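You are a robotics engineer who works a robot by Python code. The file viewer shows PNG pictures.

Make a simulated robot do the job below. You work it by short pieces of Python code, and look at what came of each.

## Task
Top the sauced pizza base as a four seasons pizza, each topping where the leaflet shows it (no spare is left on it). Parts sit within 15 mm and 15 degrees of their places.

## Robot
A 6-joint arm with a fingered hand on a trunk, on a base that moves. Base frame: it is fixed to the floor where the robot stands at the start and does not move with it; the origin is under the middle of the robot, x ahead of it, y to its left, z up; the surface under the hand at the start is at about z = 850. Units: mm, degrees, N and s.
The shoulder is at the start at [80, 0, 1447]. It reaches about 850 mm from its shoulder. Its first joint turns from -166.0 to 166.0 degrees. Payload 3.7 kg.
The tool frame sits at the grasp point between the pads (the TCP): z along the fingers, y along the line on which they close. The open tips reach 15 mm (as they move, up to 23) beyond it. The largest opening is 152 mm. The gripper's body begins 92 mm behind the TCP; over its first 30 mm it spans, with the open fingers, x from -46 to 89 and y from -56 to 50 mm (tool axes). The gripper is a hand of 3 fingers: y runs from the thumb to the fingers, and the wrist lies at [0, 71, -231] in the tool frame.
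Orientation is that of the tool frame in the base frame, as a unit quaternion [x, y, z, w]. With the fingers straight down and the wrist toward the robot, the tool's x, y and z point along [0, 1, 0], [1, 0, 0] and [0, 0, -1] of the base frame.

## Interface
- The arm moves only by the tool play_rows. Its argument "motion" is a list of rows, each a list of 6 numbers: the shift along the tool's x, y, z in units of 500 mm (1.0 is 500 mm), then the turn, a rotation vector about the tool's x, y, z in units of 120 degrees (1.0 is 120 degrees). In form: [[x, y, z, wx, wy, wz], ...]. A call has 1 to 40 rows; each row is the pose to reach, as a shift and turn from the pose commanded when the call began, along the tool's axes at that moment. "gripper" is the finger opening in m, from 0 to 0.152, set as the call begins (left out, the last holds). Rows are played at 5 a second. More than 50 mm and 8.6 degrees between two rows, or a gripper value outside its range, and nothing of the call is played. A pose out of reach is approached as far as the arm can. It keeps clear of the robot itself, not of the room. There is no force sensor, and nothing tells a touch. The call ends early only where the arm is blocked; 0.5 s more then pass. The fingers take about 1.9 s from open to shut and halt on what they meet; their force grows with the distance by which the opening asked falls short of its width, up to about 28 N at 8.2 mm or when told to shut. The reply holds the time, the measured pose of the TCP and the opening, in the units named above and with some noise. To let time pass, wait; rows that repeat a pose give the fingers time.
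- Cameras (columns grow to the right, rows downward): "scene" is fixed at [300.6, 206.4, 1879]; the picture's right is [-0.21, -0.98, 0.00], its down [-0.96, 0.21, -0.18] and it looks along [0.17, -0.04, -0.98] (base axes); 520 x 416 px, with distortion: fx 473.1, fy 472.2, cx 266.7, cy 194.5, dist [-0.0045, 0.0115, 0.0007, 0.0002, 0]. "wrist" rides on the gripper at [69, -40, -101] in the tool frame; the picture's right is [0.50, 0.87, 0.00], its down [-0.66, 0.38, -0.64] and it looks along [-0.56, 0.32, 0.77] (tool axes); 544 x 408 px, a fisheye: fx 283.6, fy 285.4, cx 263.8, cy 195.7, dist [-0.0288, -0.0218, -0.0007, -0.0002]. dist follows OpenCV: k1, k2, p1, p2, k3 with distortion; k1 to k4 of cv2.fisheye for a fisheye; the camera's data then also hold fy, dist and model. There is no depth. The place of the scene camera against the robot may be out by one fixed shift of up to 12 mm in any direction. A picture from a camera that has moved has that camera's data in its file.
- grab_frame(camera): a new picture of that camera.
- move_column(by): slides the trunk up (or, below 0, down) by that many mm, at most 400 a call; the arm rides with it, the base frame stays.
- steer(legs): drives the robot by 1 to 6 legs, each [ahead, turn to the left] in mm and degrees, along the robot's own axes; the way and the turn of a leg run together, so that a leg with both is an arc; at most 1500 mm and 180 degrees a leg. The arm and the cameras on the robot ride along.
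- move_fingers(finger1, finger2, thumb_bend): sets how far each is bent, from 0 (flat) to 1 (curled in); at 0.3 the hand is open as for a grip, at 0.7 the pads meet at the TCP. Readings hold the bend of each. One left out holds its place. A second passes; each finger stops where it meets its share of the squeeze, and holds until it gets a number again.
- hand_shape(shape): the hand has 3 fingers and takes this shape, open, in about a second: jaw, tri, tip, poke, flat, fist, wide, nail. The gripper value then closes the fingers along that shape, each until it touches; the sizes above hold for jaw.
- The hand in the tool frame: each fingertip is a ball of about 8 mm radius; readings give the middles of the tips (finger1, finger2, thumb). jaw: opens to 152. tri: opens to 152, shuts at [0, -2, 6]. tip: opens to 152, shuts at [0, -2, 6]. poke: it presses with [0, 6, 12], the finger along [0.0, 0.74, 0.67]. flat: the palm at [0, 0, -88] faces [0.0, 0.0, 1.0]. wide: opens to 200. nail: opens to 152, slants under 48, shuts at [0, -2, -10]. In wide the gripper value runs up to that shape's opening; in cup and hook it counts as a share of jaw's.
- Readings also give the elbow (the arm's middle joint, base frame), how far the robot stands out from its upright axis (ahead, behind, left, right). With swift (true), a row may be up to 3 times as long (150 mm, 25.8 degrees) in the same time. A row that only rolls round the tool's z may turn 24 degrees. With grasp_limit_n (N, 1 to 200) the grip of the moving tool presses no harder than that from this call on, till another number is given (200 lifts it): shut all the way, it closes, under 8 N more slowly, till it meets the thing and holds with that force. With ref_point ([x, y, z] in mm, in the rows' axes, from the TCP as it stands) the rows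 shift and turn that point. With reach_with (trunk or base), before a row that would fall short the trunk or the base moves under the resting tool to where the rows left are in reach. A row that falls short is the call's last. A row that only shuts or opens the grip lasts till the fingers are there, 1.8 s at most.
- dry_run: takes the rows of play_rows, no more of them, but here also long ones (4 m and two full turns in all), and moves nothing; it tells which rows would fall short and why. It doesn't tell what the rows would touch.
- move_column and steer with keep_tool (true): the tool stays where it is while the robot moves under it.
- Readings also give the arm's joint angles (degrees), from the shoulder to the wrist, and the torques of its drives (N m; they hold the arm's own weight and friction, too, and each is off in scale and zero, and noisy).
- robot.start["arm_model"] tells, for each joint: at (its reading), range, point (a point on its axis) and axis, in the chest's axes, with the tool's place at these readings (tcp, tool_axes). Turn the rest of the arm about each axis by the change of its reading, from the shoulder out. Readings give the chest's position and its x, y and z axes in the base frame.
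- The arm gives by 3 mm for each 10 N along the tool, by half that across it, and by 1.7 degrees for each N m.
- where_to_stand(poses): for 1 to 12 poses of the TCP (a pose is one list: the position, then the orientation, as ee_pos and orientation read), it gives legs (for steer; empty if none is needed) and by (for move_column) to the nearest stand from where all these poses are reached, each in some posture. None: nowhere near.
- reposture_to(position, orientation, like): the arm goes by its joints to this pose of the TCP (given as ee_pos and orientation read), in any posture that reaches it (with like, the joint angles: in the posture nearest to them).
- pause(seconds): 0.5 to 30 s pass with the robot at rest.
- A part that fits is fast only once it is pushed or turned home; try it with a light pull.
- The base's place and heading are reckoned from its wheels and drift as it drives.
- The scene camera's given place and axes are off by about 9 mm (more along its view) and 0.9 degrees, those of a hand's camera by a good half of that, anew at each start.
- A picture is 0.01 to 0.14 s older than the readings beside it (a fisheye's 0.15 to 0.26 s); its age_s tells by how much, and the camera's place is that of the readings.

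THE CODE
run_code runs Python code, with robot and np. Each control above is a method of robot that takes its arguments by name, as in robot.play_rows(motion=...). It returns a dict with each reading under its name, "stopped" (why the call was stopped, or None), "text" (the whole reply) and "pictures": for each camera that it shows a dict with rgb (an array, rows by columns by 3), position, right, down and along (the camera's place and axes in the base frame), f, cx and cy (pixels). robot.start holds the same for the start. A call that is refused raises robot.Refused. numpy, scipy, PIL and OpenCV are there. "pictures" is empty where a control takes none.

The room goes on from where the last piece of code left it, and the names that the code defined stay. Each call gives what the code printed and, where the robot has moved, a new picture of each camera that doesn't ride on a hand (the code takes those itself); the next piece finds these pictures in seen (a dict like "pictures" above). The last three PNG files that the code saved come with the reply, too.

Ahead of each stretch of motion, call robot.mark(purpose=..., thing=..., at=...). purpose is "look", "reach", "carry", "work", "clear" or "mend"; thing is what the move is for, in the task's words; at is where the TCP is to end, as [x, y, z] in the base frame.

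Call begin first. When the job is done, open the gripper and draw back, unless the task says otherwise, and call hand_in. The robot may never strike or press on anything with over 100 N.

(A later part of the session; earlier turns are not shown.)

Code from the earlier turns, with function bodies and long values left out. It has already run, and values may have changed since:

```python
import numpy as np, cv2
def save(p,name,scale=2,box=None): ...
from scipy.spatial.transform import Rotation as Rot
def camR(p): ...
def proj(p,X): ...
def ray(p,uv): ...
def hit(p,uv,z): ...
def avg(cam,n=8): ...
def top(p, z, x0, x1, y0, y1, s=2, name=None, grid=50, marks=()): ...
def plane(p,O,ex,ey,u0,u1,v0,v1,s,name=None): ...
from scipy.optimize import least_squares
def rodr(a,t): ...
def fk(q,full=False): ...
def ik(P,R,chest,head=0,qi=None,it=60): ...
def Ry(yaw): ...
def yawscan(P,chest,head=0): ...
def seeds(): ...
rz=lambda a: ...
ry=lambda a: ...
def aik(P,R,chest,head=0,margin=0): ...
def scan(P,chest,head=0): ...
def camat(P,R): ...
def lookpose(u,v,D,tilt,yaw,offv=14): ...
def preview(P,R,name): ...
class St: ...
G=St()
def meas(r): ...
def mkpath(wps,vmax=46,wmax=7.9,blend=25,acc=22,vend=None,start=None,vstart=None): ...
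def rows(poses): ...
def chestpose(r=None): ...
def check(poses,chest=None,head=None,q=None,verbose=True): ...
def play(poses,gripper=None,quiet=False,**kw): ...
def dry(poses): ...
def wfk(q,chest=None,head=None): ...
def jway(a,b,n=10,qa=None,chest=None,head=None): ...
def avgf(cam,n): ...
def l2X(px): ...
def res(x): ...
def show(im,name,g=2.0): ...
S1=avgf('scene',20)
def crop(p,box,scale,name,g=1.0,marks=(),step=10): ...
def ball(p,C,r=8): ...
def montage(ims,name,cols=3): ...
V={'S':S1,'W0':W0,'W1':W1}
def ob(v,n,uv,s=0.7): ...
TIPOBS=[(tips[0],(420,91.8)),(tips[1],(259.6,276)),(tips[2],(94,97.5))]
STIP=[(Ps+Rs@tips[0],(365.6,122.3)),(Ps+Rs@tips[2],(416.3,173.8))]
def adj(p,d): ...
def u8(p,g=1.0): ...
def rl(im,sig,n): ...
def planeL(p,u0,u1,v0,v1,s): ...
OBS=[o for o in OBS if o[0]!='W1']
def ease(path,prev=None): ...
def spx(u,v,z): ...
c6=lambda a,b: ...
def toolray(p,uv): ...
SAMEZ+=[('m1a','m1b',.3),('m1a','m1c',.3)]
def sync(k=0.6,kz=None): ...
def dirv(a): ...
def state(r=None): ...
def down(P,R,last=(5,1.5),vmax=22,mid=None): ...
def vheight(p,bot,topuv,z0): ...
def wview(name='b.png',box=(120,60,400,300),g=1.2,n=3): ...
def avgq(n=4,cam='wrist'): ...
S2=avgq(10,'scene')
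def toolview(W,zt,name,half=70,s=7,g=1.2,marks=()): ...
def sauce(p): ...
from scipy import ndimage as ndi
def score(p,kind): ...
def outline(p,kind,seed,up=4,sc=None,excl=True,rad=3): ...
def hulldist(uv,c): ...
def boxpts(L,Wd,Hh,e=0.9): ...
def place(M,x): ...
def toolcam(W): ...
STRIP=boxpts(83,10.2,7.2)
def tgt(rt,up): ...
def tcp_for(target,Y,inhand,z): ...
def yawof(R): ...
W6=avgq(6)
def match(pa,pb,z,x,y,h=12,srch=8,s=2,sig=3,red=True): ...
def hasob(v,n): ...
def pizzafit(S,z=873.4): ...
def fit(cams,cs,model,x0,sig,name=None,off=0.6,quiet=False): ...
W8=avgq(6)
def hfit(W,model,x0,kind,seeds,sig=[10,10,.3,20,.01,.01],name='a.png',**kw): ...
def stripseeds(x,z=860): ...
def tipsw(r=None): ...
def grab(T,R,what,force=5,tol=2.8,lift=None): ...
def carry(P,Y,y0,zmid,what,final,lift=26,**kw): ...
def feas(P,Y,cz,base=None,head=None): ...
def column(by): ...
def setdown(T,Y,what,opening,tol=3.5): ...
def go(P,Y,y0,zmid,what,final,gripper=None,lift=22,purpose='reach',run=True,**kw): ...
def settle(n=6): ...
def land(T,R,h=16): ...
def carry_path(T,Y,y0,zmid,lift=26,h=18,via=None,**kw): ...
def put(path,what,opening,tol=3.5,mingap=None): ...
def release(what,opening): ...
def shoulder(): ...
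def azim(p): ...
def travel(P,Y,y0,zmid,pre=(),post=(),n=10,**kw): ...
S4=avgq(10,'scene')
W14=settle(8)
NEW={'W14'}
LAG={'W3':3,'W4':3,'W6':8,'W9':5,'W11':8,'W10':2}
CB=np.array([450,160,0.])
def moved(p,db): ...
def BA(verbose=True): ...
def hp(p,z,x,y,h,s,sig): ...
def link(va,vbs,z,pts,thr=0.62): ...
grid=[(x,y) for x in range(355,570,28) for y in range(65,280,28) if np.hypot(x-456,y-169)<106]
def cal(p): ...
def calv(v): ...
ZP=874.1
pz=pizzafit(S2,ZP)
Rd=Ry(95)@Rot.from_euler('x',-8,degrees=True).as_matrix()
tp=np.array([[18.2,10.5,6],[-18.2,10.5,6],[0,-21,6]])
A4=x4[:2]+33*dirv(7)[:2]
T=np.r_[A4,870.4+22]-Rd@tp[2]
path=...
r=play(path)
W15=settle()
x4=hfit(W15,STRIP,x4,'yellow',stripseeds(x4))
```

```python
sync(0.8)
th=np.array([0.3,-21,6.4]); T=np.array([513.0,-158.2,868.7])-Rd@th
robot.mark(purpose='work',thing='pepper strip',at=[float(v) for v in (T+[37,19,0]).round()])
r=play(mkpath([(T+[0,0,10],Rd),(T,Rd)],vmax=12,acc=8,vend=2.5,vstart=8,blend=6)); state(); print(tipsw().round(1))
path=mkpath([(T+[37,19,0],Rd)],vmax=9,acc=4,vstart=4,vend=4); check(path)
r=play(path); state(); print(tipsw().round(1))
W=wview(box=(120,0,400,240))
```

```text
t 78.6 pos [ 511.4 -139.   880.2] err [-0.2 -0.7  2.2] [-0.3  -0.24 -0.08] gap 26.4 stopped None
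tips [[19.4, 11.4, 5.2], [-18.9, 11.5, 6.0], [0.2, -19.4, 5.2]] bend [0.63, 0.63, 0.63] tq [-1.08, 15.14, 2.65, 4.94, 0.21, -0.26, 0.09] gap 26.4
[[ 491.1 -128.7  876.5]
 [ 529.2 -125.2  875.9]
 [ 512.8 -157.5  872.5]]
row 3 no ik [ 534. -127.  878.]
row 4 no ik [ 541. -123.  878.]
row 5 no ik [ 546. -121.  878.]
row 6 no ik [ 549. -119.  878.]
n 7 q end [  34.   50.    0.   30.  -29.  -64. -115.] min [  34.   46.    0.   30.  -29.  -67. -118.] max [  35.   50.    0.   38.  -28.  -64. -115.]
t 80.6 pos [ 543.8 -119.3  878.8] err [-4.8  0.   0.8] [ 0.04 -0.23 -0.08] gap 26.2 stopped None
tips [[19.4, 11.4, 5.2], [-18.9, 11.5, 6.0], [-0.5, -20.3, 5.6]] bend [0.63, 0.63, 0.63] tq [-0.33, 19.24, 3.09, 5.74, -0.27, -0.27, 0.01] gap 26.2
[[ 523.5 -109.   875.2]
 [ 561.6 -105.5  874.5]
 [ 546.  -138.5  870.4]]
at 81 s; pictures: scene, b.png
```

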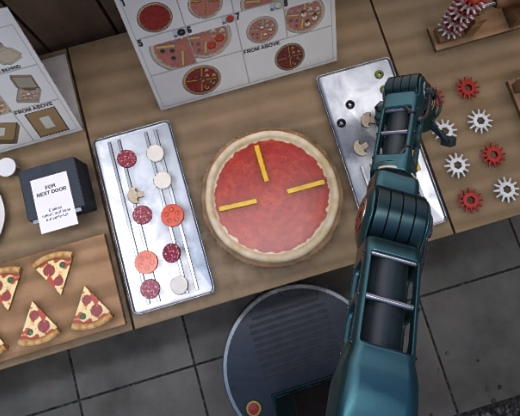

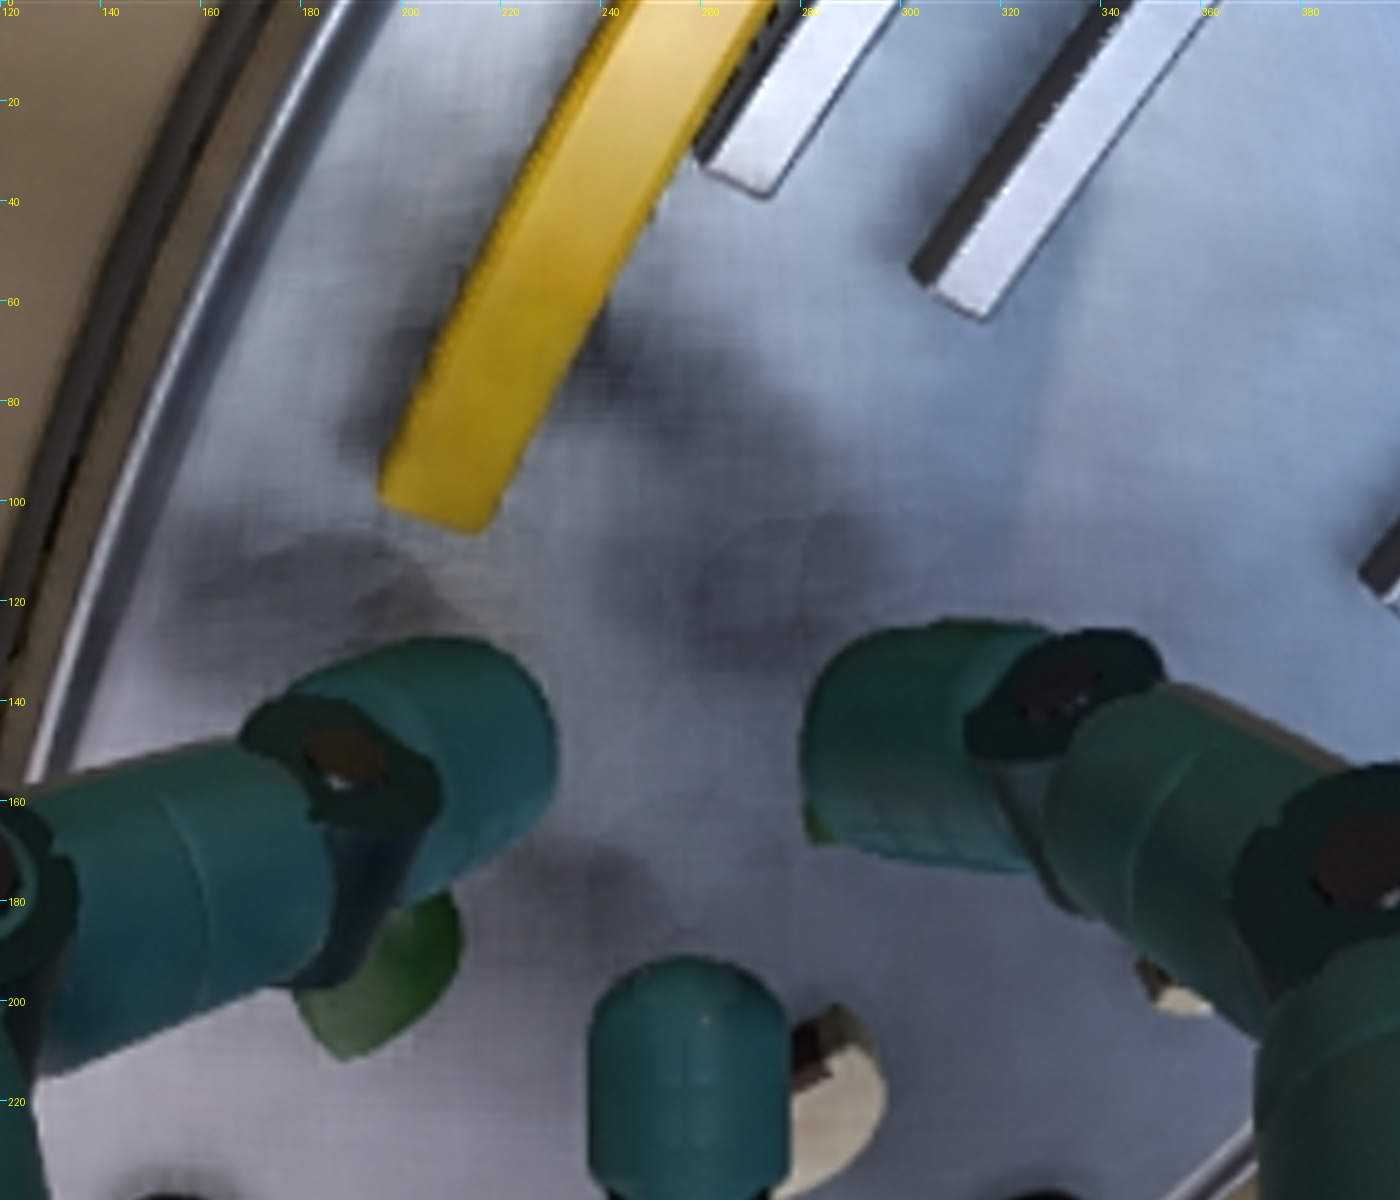

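```python
print(G.last['text'])
W16=settle(8); state(); print(G.last['ee_pos'],G.P)
x4=hfit(W16,STRIP,[485,-160,857.6,10,0,0],'yellow',stripseeds([485,-159,0,10]))
top(u8(cal(W16),1.2),861,450,600,-200,-80,7,'t.png',grid=10,marks=tipsw());
S5=avgq(10,'scene')
```

```text
time: 80.6
ee_pos: [543.8, -119.3, 878.8]
orientation: [-0.043, 0.997, 0.07, -0.001]
finger_gap: 26.2
shape: tip
bend: [0.63, 0.63, 0.63]
fingertips: [[19.4, 11.4, 5.2], [-18.9, 11.5, 6.0], [-0.5, -20.3, 5.6]]
joint angles: [32.4, 57.0, 0.0, 15.3, -31.8, -58.2, -108.3]
joint torques: [-0.33, 19.24, 3.09, 5.74, -0.27, -0.27, 0.01]
elbow: [325.9, 29.5, 1227.7]
joints allow a turn about the tool's z of: [0.0, -40.0]
trunk travel left (down, up): [-748.0, 92.0]
robot x, y, heading: [-25.9, 162.0, 5.4]
stands out: [601.0, 268.0, 304.0, 408.0]
chest position: [-22.2, 158.1, 1385.2]
chest axes: [[0.9957, 0.0928, -0.0002], [-0.0928, 0.9957, 0.0], [0.0002, 0.0, 1.0]]
tips [[19.4, 11.4, 5.2], [-18.9, 11.5, 6.0], [-0.5, -20.3, 5.6]] bend [0.63, 0.63, 0.63] tq [0.03, 19.59, 2.75, 5.84, -0.29, -0.27, 0.04] gap 26.1
[543.6, -119.5, 879.1] [ 548.56403018 -119.34467592  877.96035076]
fit [ 488.7 -159.2  857.6    8.7   -0.    -0. ] med res 0.48 n 351
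at 81 s; pictures: scene, a.png, t.png
```

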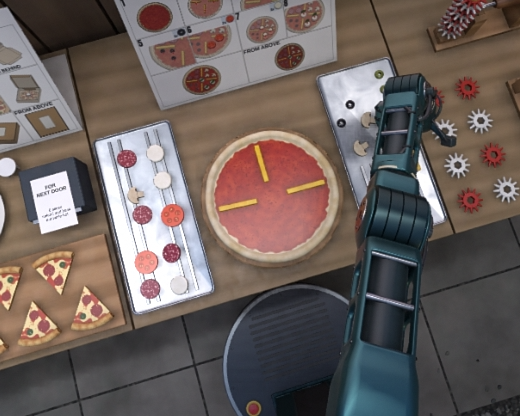

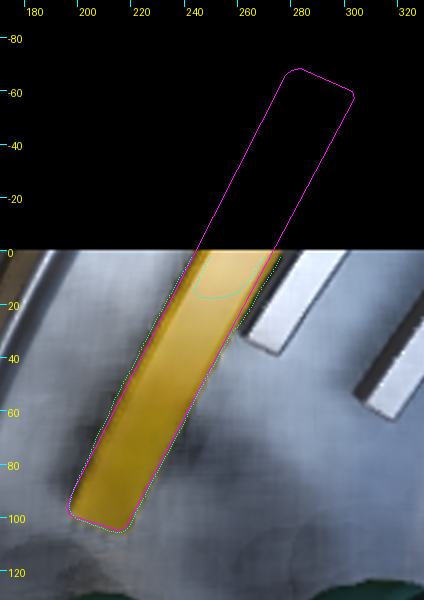

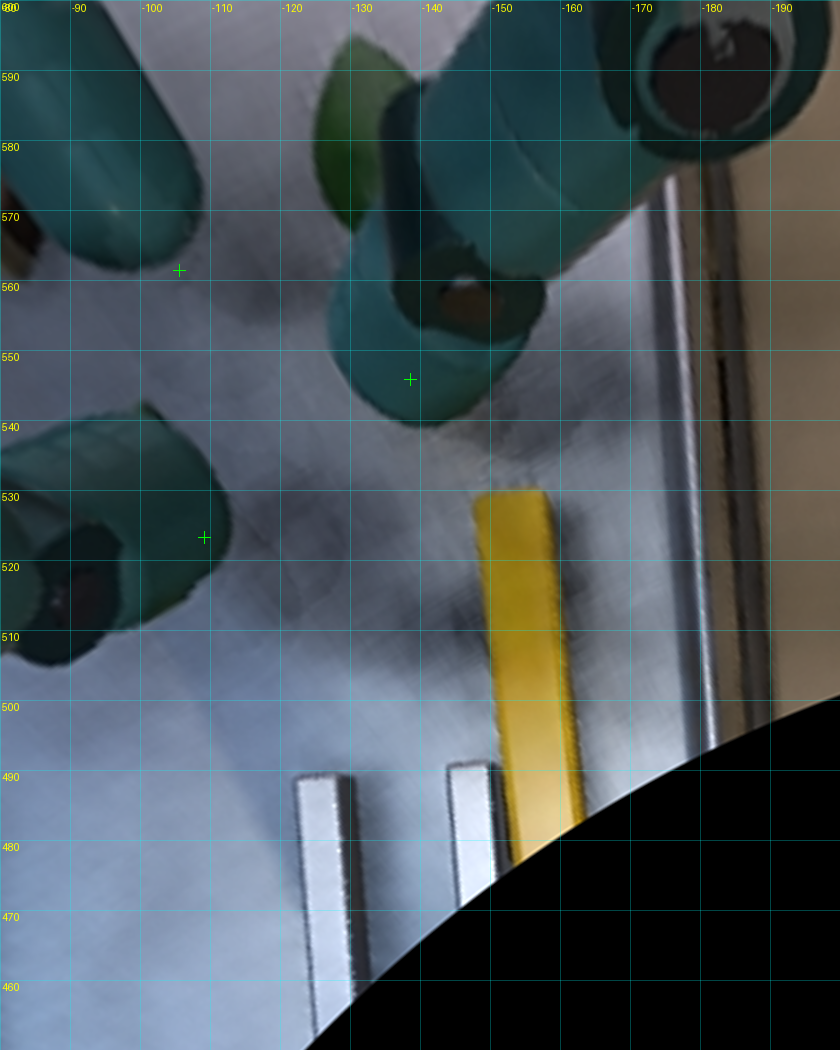

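```python
ax=dirv(8.8); Rd=Ry(100); far=np.array([530,-152.9,0]); T=far-9*ax; T[2]=869.0; T=T-Rd@th
print(T,feas(T+26*ax,100,1386),aik(T+26*ax,Rd,*chestpose()))
path=mkpath([(G.P+[-8,-3,8],G.R),(T+[0,0,9],Rd)],vmax=20,acc=10,vstart=10,vend=5,blend=8); check(path)
robot.mark(purpose='mend',thing='pepper strip',at=[float(v) for v in (T+26*ax).round()])
r=play(path); print(tipsw().round(1), far-9*ax)
```

```text
[ 517.75477516 -133.54381526  875.4       ]   35(J4) [array([  30.75409473,   45.9243436 ,    0.        ,   37.00081021,
        -36.25241435,  -62.33807902, -114.08477233])]
n 4 q end [  32.   39.    0.   53.  -33.  -69. -121.] min [  32.   39.    0.   26.  -33.  -69. -121.] max [  33.   53.    0.   53.  -30.  -64. -112.]
t 82.1 pos [ 512.4 -134.9  883.4] err [-5.4 -1.4 -1. ] [ 0.03 -0.34 -0.36] gap 26.1 stopped None
[[ 491.4 -126.9  878.1]
 [ 529.1 -120.4  877.5]
 [ 516.3 -154.8  877.8]] [ 521.10594457 -154.27687253    0.        ]
at 82 s; pictures: scene
```

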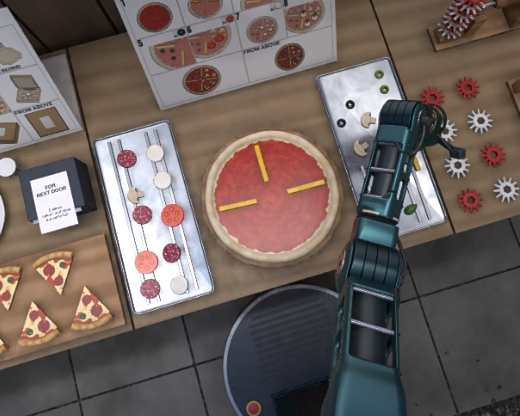

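```python
sync(0.9,0.3)
T=far-8*ax; T[2]=869.2; T=T-Rd@th
r=play(mkpath([(T+[0,0,5],Rd),(T,Rd)],vmax=8,acc=5,vend=2.5,vstart=5,blend=4)); print(tipsw().round(1))
path=mkpath([(T+26*dirv(10),Rd)],vmax=8,acc=4,vstart=4,vend=4); assert check(path)
r=play(path); state(); print(tipsw().round(1))
p0=G.P.copy(); H=np.array([522,-146.5,0])+5*dirv(100); H[2]=890
path=mkpath([(p0+[0,0,13],Rd),(H,Rd)],vmax=14,acc=7,vstart=5,vend=5,blend=8); assert check(path)
robot.mark(purpose='reach',thing='pepper strip',at=[522,-146,869])
r=play(path)
W17=settle(8)
x4=hfit(W17,STRIP,[514,-155,857.6,9,0,0],'yellow',stripseeds([514,-155,0,9]))
top(u8(cal(W17),1.2),861,450,600,-200,-80,7,'t.png',grid=10,marks=tipsw());
```

```text
t 83.0 pos [ 519.9 -133.7  878.6] err [ 1.2 -0.3  3. ] [-0.08 -0.35  0.33] gap 26.5 stopped None
[[ 498.8 -126.   873.3]
 [ 536.5 -119.   872.7]
 [ 524.1 -153.6  873.1]]
n 5 q end [  31.   46.    0.   37.  -36.  -62. -114.] min [  31.   40.    0.   37.  -36.  -66. -119.] max [  32.   46.    0.   49.  -34.  -62. -114.]
t 84.4 pos [ 544.8 -127.   878. ] err [0.5 1.9 2.4] [ 0.14 -0.33  0.33] gap 26.7 stopped None
tips [[19.4, 11.4, 5.2], [-18.9, 11.5, 6.0], [0.3, -21.5, 6.0]] bend [0.63, 0.63, 0.63] tq [0.56, 17.23, 2.96, 5.89, -0.28, -0.25, -0.04] gap 26.7
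[[ 523.7 -119.2  872.7]
 [ 561.4 -112.3  872.1]
 [ 548.4 -148.2  872. ]]
n 5 q end [  33.   40.    0.   52.  -33.  -68. -122.] min [  31.   40.    0.   39.  -36.  -68. -122.] max [  33.   46.    0.   52.  -33.  -63. -115.]
t 85.7 pos [ 522.3 -141.2  892.2] err [1.2 0.4 2.2] [ 0.04 -0.46  0.33] gap 25.1 stopped None
fit [ 500.5 -155.3  857.6    5.7    0.    -0. ] med res 0.34 n 317
at 86 s; pictures: scene, a.png, t.png
```

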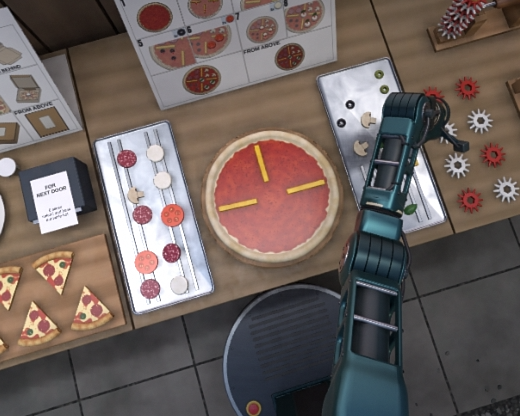

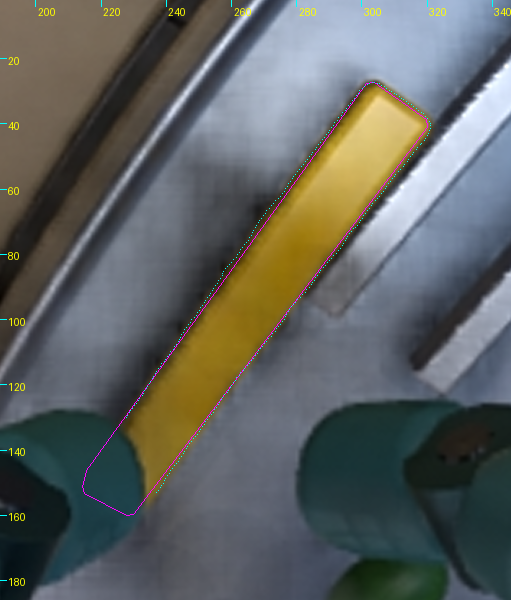

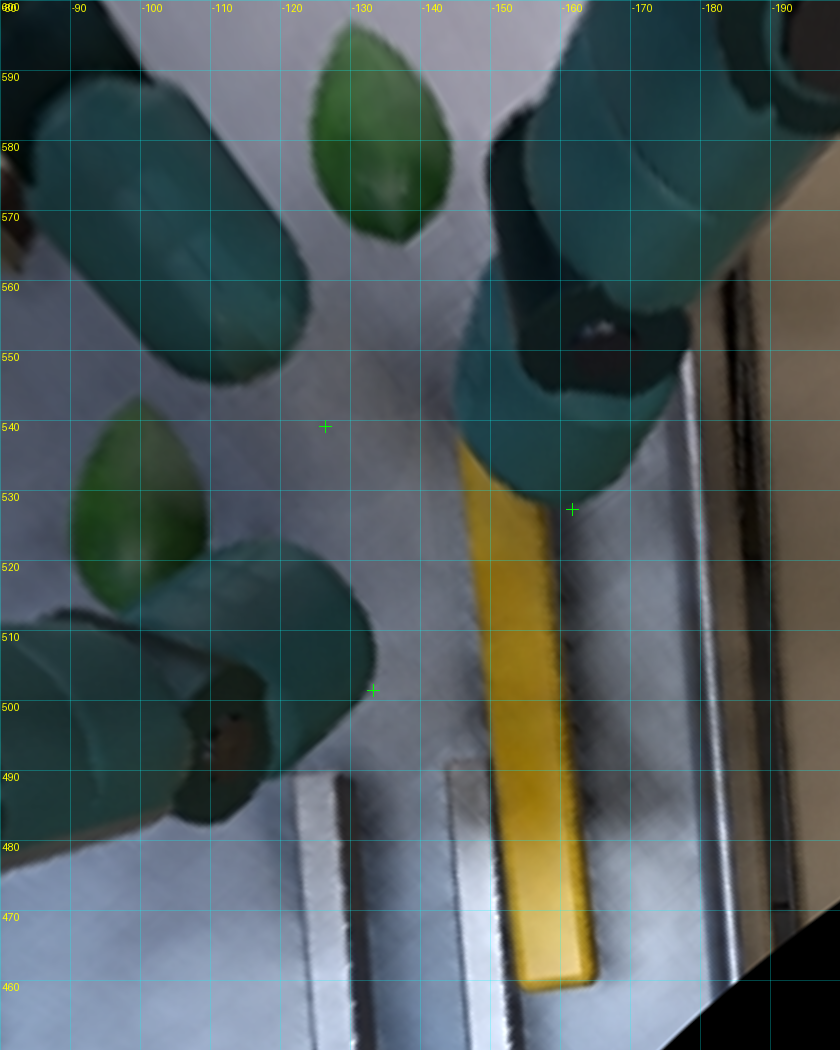

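```python
sync(0.9,0.9)
Y=95.7; T=np.array([*x4[:2],0])+21*dirv(5.7)+5.9*dirv(Y); T[2]=868.6
ok=grab(T,Ry(Y),'pepper strip',force=3)
W=wview(box=(120,20,400,260))
for cz in (1386,1410,1440): print([feas(tcp_for(tgt(0,-74.6),95,[-4.5,21],z),95,cz) for z in (890,905,918)])
```

```text
t 87.3 pos [ 520.8 -147.6  871.1] err [-0.  -0.3  2.5] [-0.22 -0.13  0.14] gap 25.2 stopped None
tips [[19.4, 11.4, 5.2], [-18.9, 11.5, 6.0], [-0.9, -21.1, 7.3]] bend [0.63, 0.63, 0.64] tq [-0.86, 16.21, 2.96, 4.91, -0.13, -0.25, 0.14] gap 25.2
tips world [[500.4, -138.3, 865.8], [538.4, -134.3, 865.1], [523.9, -168.5, 863.9]]
t 88.3 pos [ 521.5 -146.2  870.7] err [0.7 1.1 2.1] [-0.21 -0.35  0.26] gap 12.5 stopped None
tips [[11.3, 5.4, 6.3], [-11.8, 6.7, 6.9], [-0.1, -19.5, 7.2]] bend [0.67, 0.67, 0.65] tq [0.6, 15.32, 3.02, 5.02, -0.4, -0.52, -0.08] gap 12.5
tips world [[509.7, -142.0, 864.3], [532.6, -138.3, 863.8], [523.7, -165.6, 863.6]]
['   4(J6)', '   2(J6)', '  -0(J6)']
['   8(J6)', '   5(J6)', '   3(J6)']
['  12(J6)', '  10(J6)', '   8(J6)']
at 88 s; pictures: scene, b.png
```

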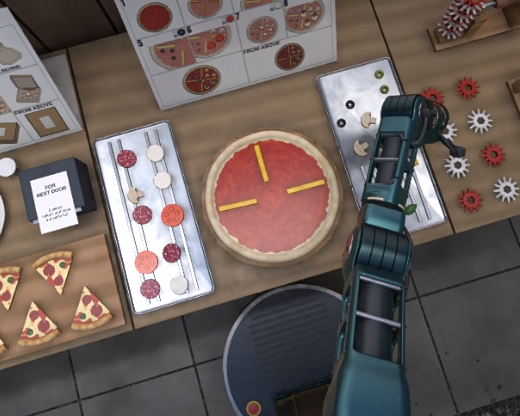

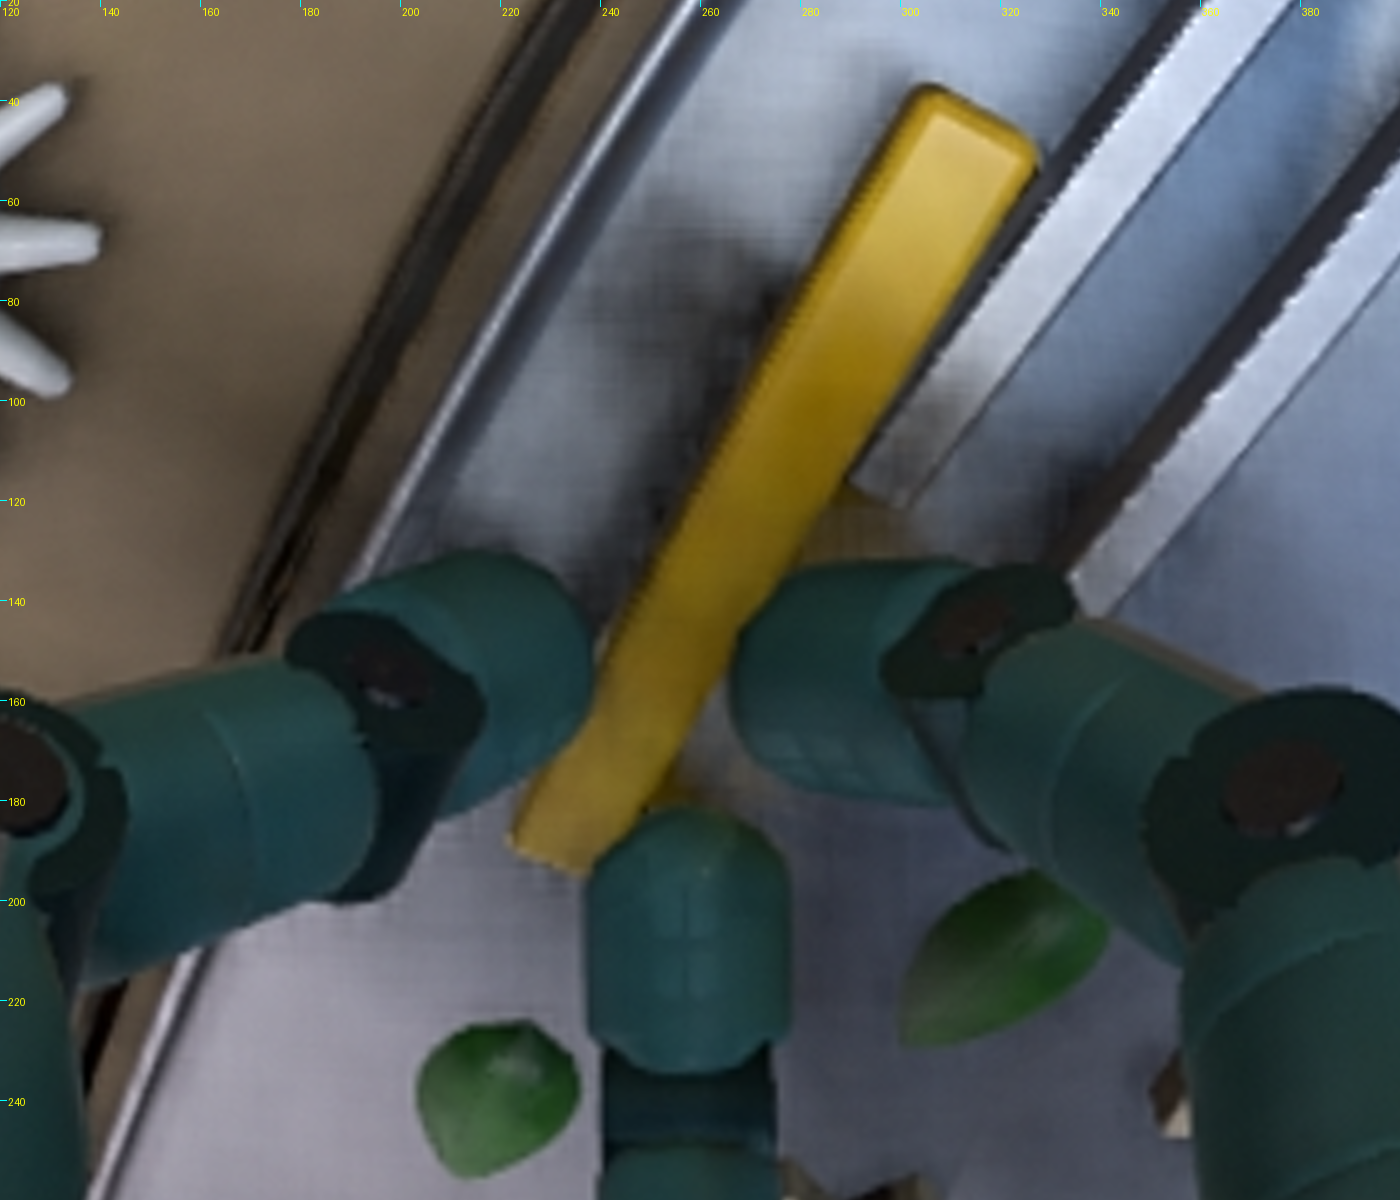

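```python
Y0=Y; xh=np.array([-6.5,21,-12.5,90,0,0]); Y=95.0; T=tcp_for(tgt(0,-74.6),Y,xh,890.4)
r=carry(T+[0,0,12],Y,Y0,918,'pepper strip',T); state()
W=avgq(6)
xh=fit([toolcam(W)],[outline(W,'yellow',[(300,70),(240,185)])],STRIP,xh,[3,5,2,5,10,10],'a.png',off=1.5)
crop(W,(120,20,400,260),5,'b.png',1.3,step=20);
```

```text
n 14 q end [  -7.   10.    0.  104.  -44. -113. -101.] min [  -7.   10.    0.   42.  -44. -113. -119.] max [  33.   43.    0.  104.  -34.  -65. -101.]
t 91.7 pos [403.6 171.5 900.8] err [ 0.4  1.3 -1.6] [0.11 0.   0.04] gap 11.6 stopped None
tips [[6.1, 3.6, 5.7], [-6.7, 3.6, 5.5], [0.1, -17.1, 5.5]] bend [0.7, 0.7, 0.65] tq [-0.23, 10.72, 3.34, 5.33, -0.39, -0.29, -0.03] gap 11.6
fit [ -9.4  21.8 -11.   93.   -2.1   9.8] med res 0.44 n 318
at 92 s; pictures: scene, a.png, b.png
```

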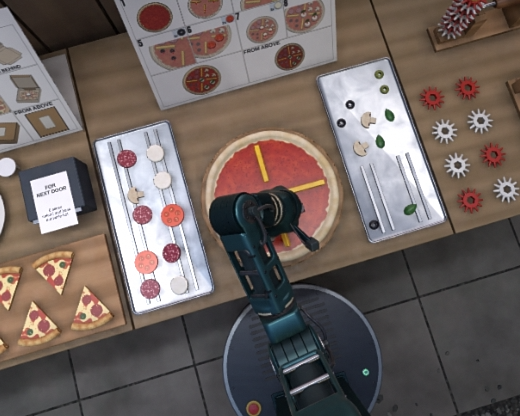

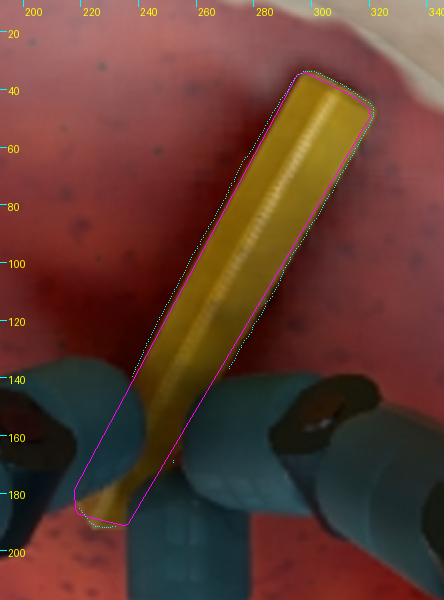

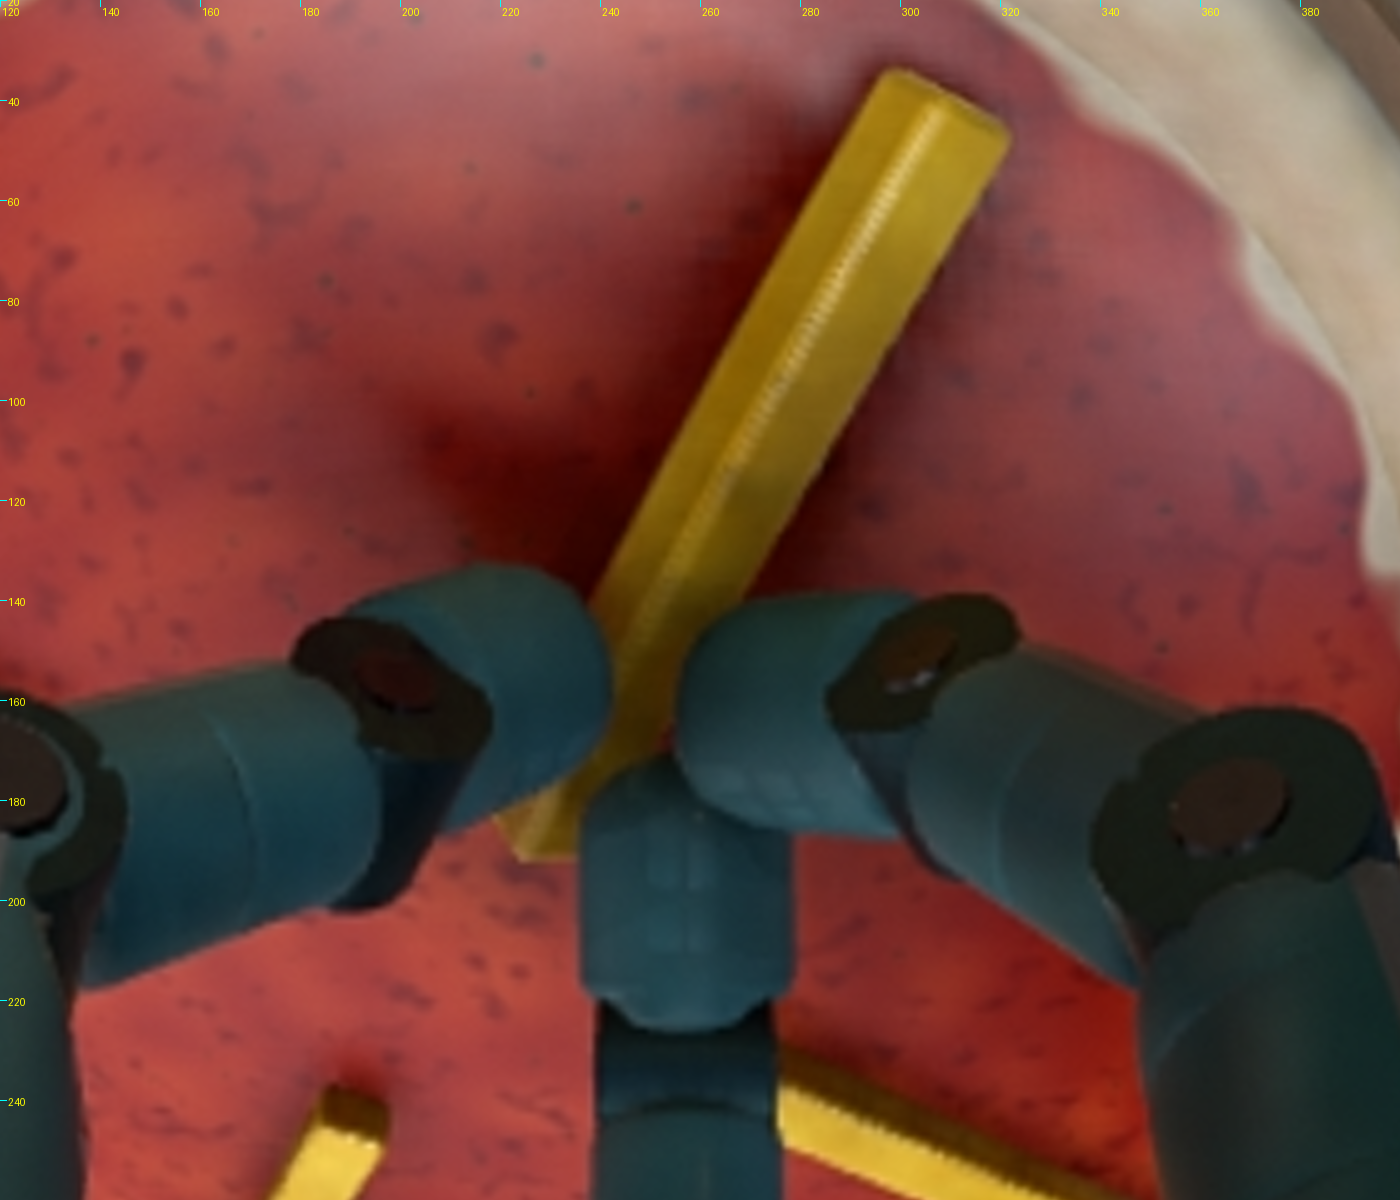

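```python
sync(0.8)
Y=93.6; T=tcp_for(tgt(0,-74.6),Y,[-10,21.5],891.0)
ok=setdown(T,Y,'pepper strip',30); state()
W=settle(6); x=hfit(W,STRIP,[*tgt(0,-74.6),877.6,5,0,0],'yellow',stripseeds([*tgt(0,-74.6),0,5],880),off=1.5); print(tgt(0,-74.6))
crop(W,(120,20,400,260),5,'b.png',1.3,step=20);
```

```text
t 92.4 pos [402.7 172.5 892.5] err [-1.  -0.7  1.5] [-0.11 -0.23  0.18] gap 12.2 stopped None
tips [[6.1, 3.6, 5.7], [-6.7, 3.6, 5.5], [0.1, -15.8, 5.1]] bend [0.7, 0.71, 0.65] tq [-1.28, 8.85, 3.16, 3.73, 0.2, -0.65, 0.06] gap 12.2
t 93.6 pos [404.  172.5 888.9] err [ 0.3 -0.7 -2.1] [-0.    0.11  0.07] gap 29.5 stopped None
tips [[19.9, 11.9, 6.4], [-19.9, 12.6, 6.5], [-0.3, -22.7, 6.1]] bend [0.62, 0.62, 0.63] tq [-0.69, 10.11, 2.87, 5.34, -0.42, -0.34, 0.0] gap 29.5
fit [383.5 162.2 877.7   8.7  -0.   -0. ] med res 0.6 n 445
[382.83199136 161.86528283]
at 94 s; pictures: scene, a.png, b.png
```

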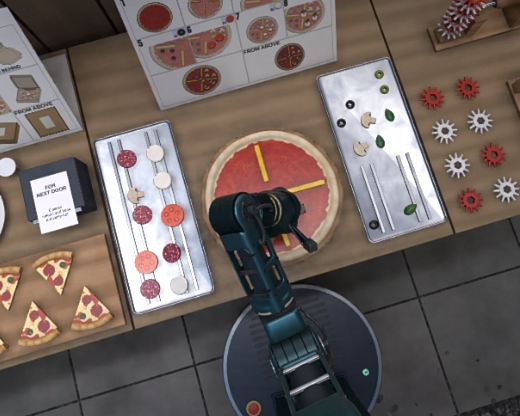

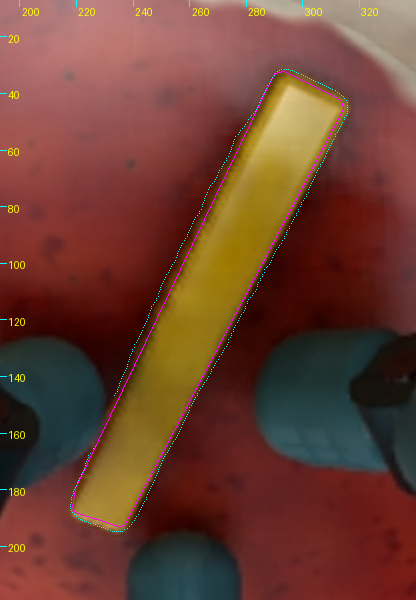

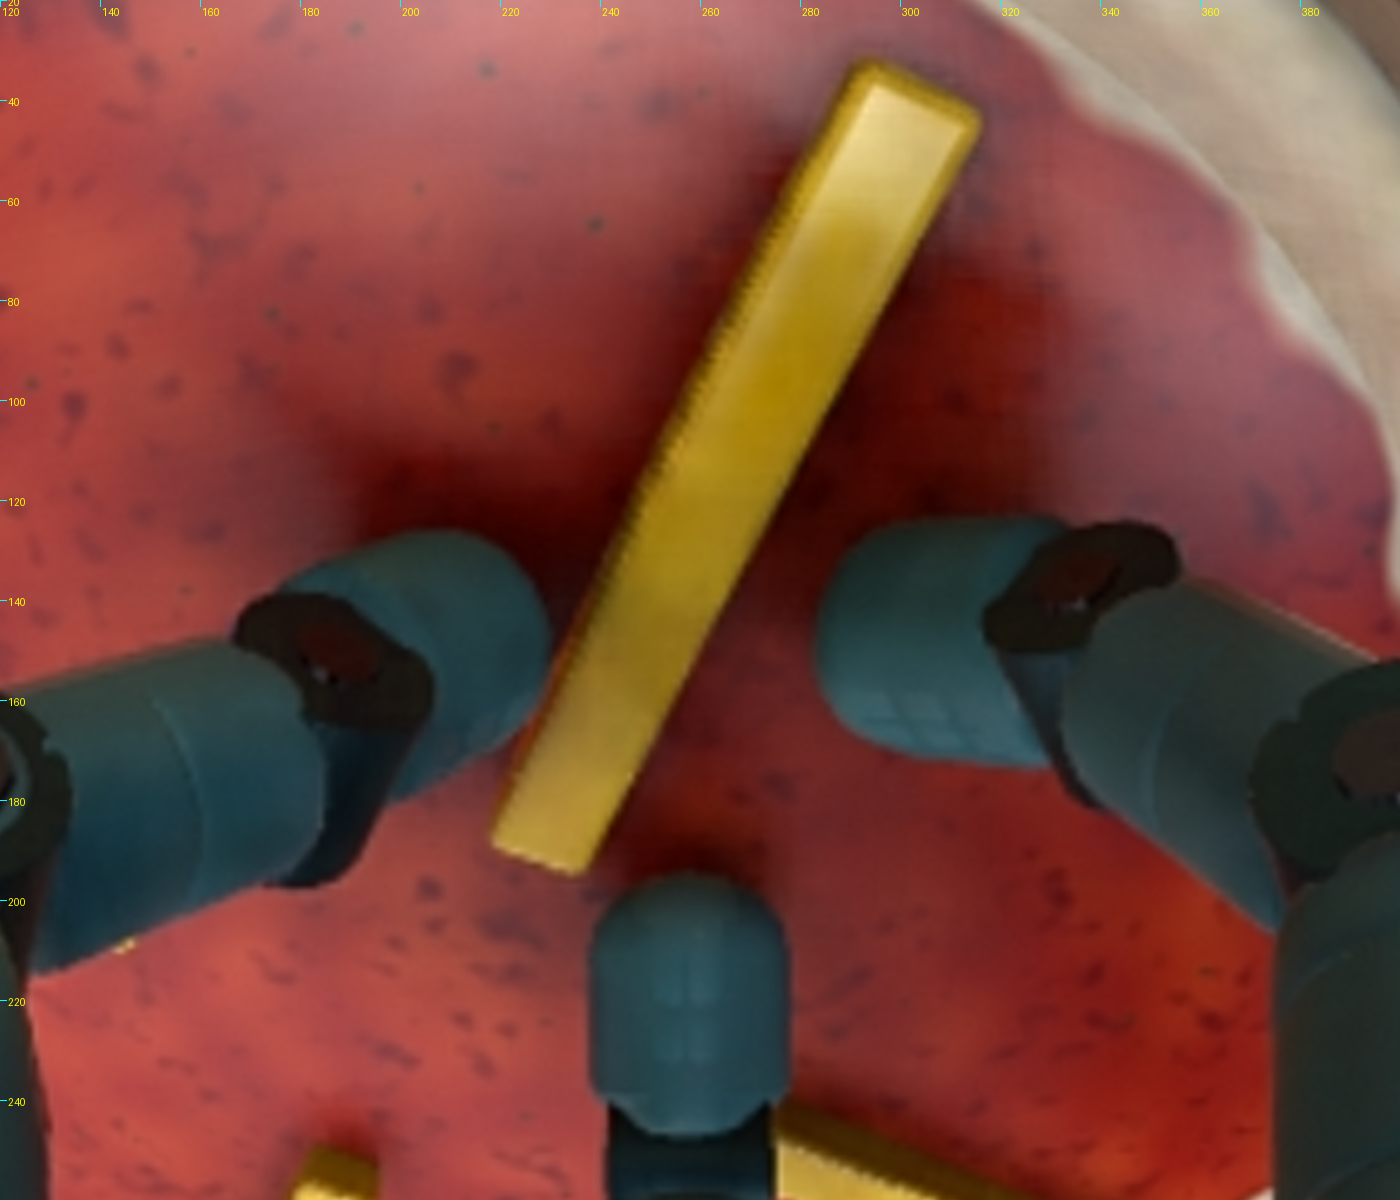

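```python
S6=avgq(16,'scene')
top(u8(cal(S6),0.9),861,250,680,320,560,3.5,'t.png',grid=20)
def disc(r,h,n=48):
    a=np.linspace(0,2*np.pi,n,endpoint=False); c=np.c_[r*np.cos(a),r*np.sin(a)]
    return np.r_[np.c_[c,np.full(n,h/2)],np.c_[c,np.full(n,-h/2)]]
montage([crop(W6,(110,215,250,335),6,None,1.3),crop(W8,(100,195,250,315),6,None,1.3),crop(W6,(0,155,100,255),6,None,1.3),crop(W8,(200,240,350,330),6,None,1.3)],'a.png',2)
```

```text
at 94 s; pictures: t.png, a.png
```

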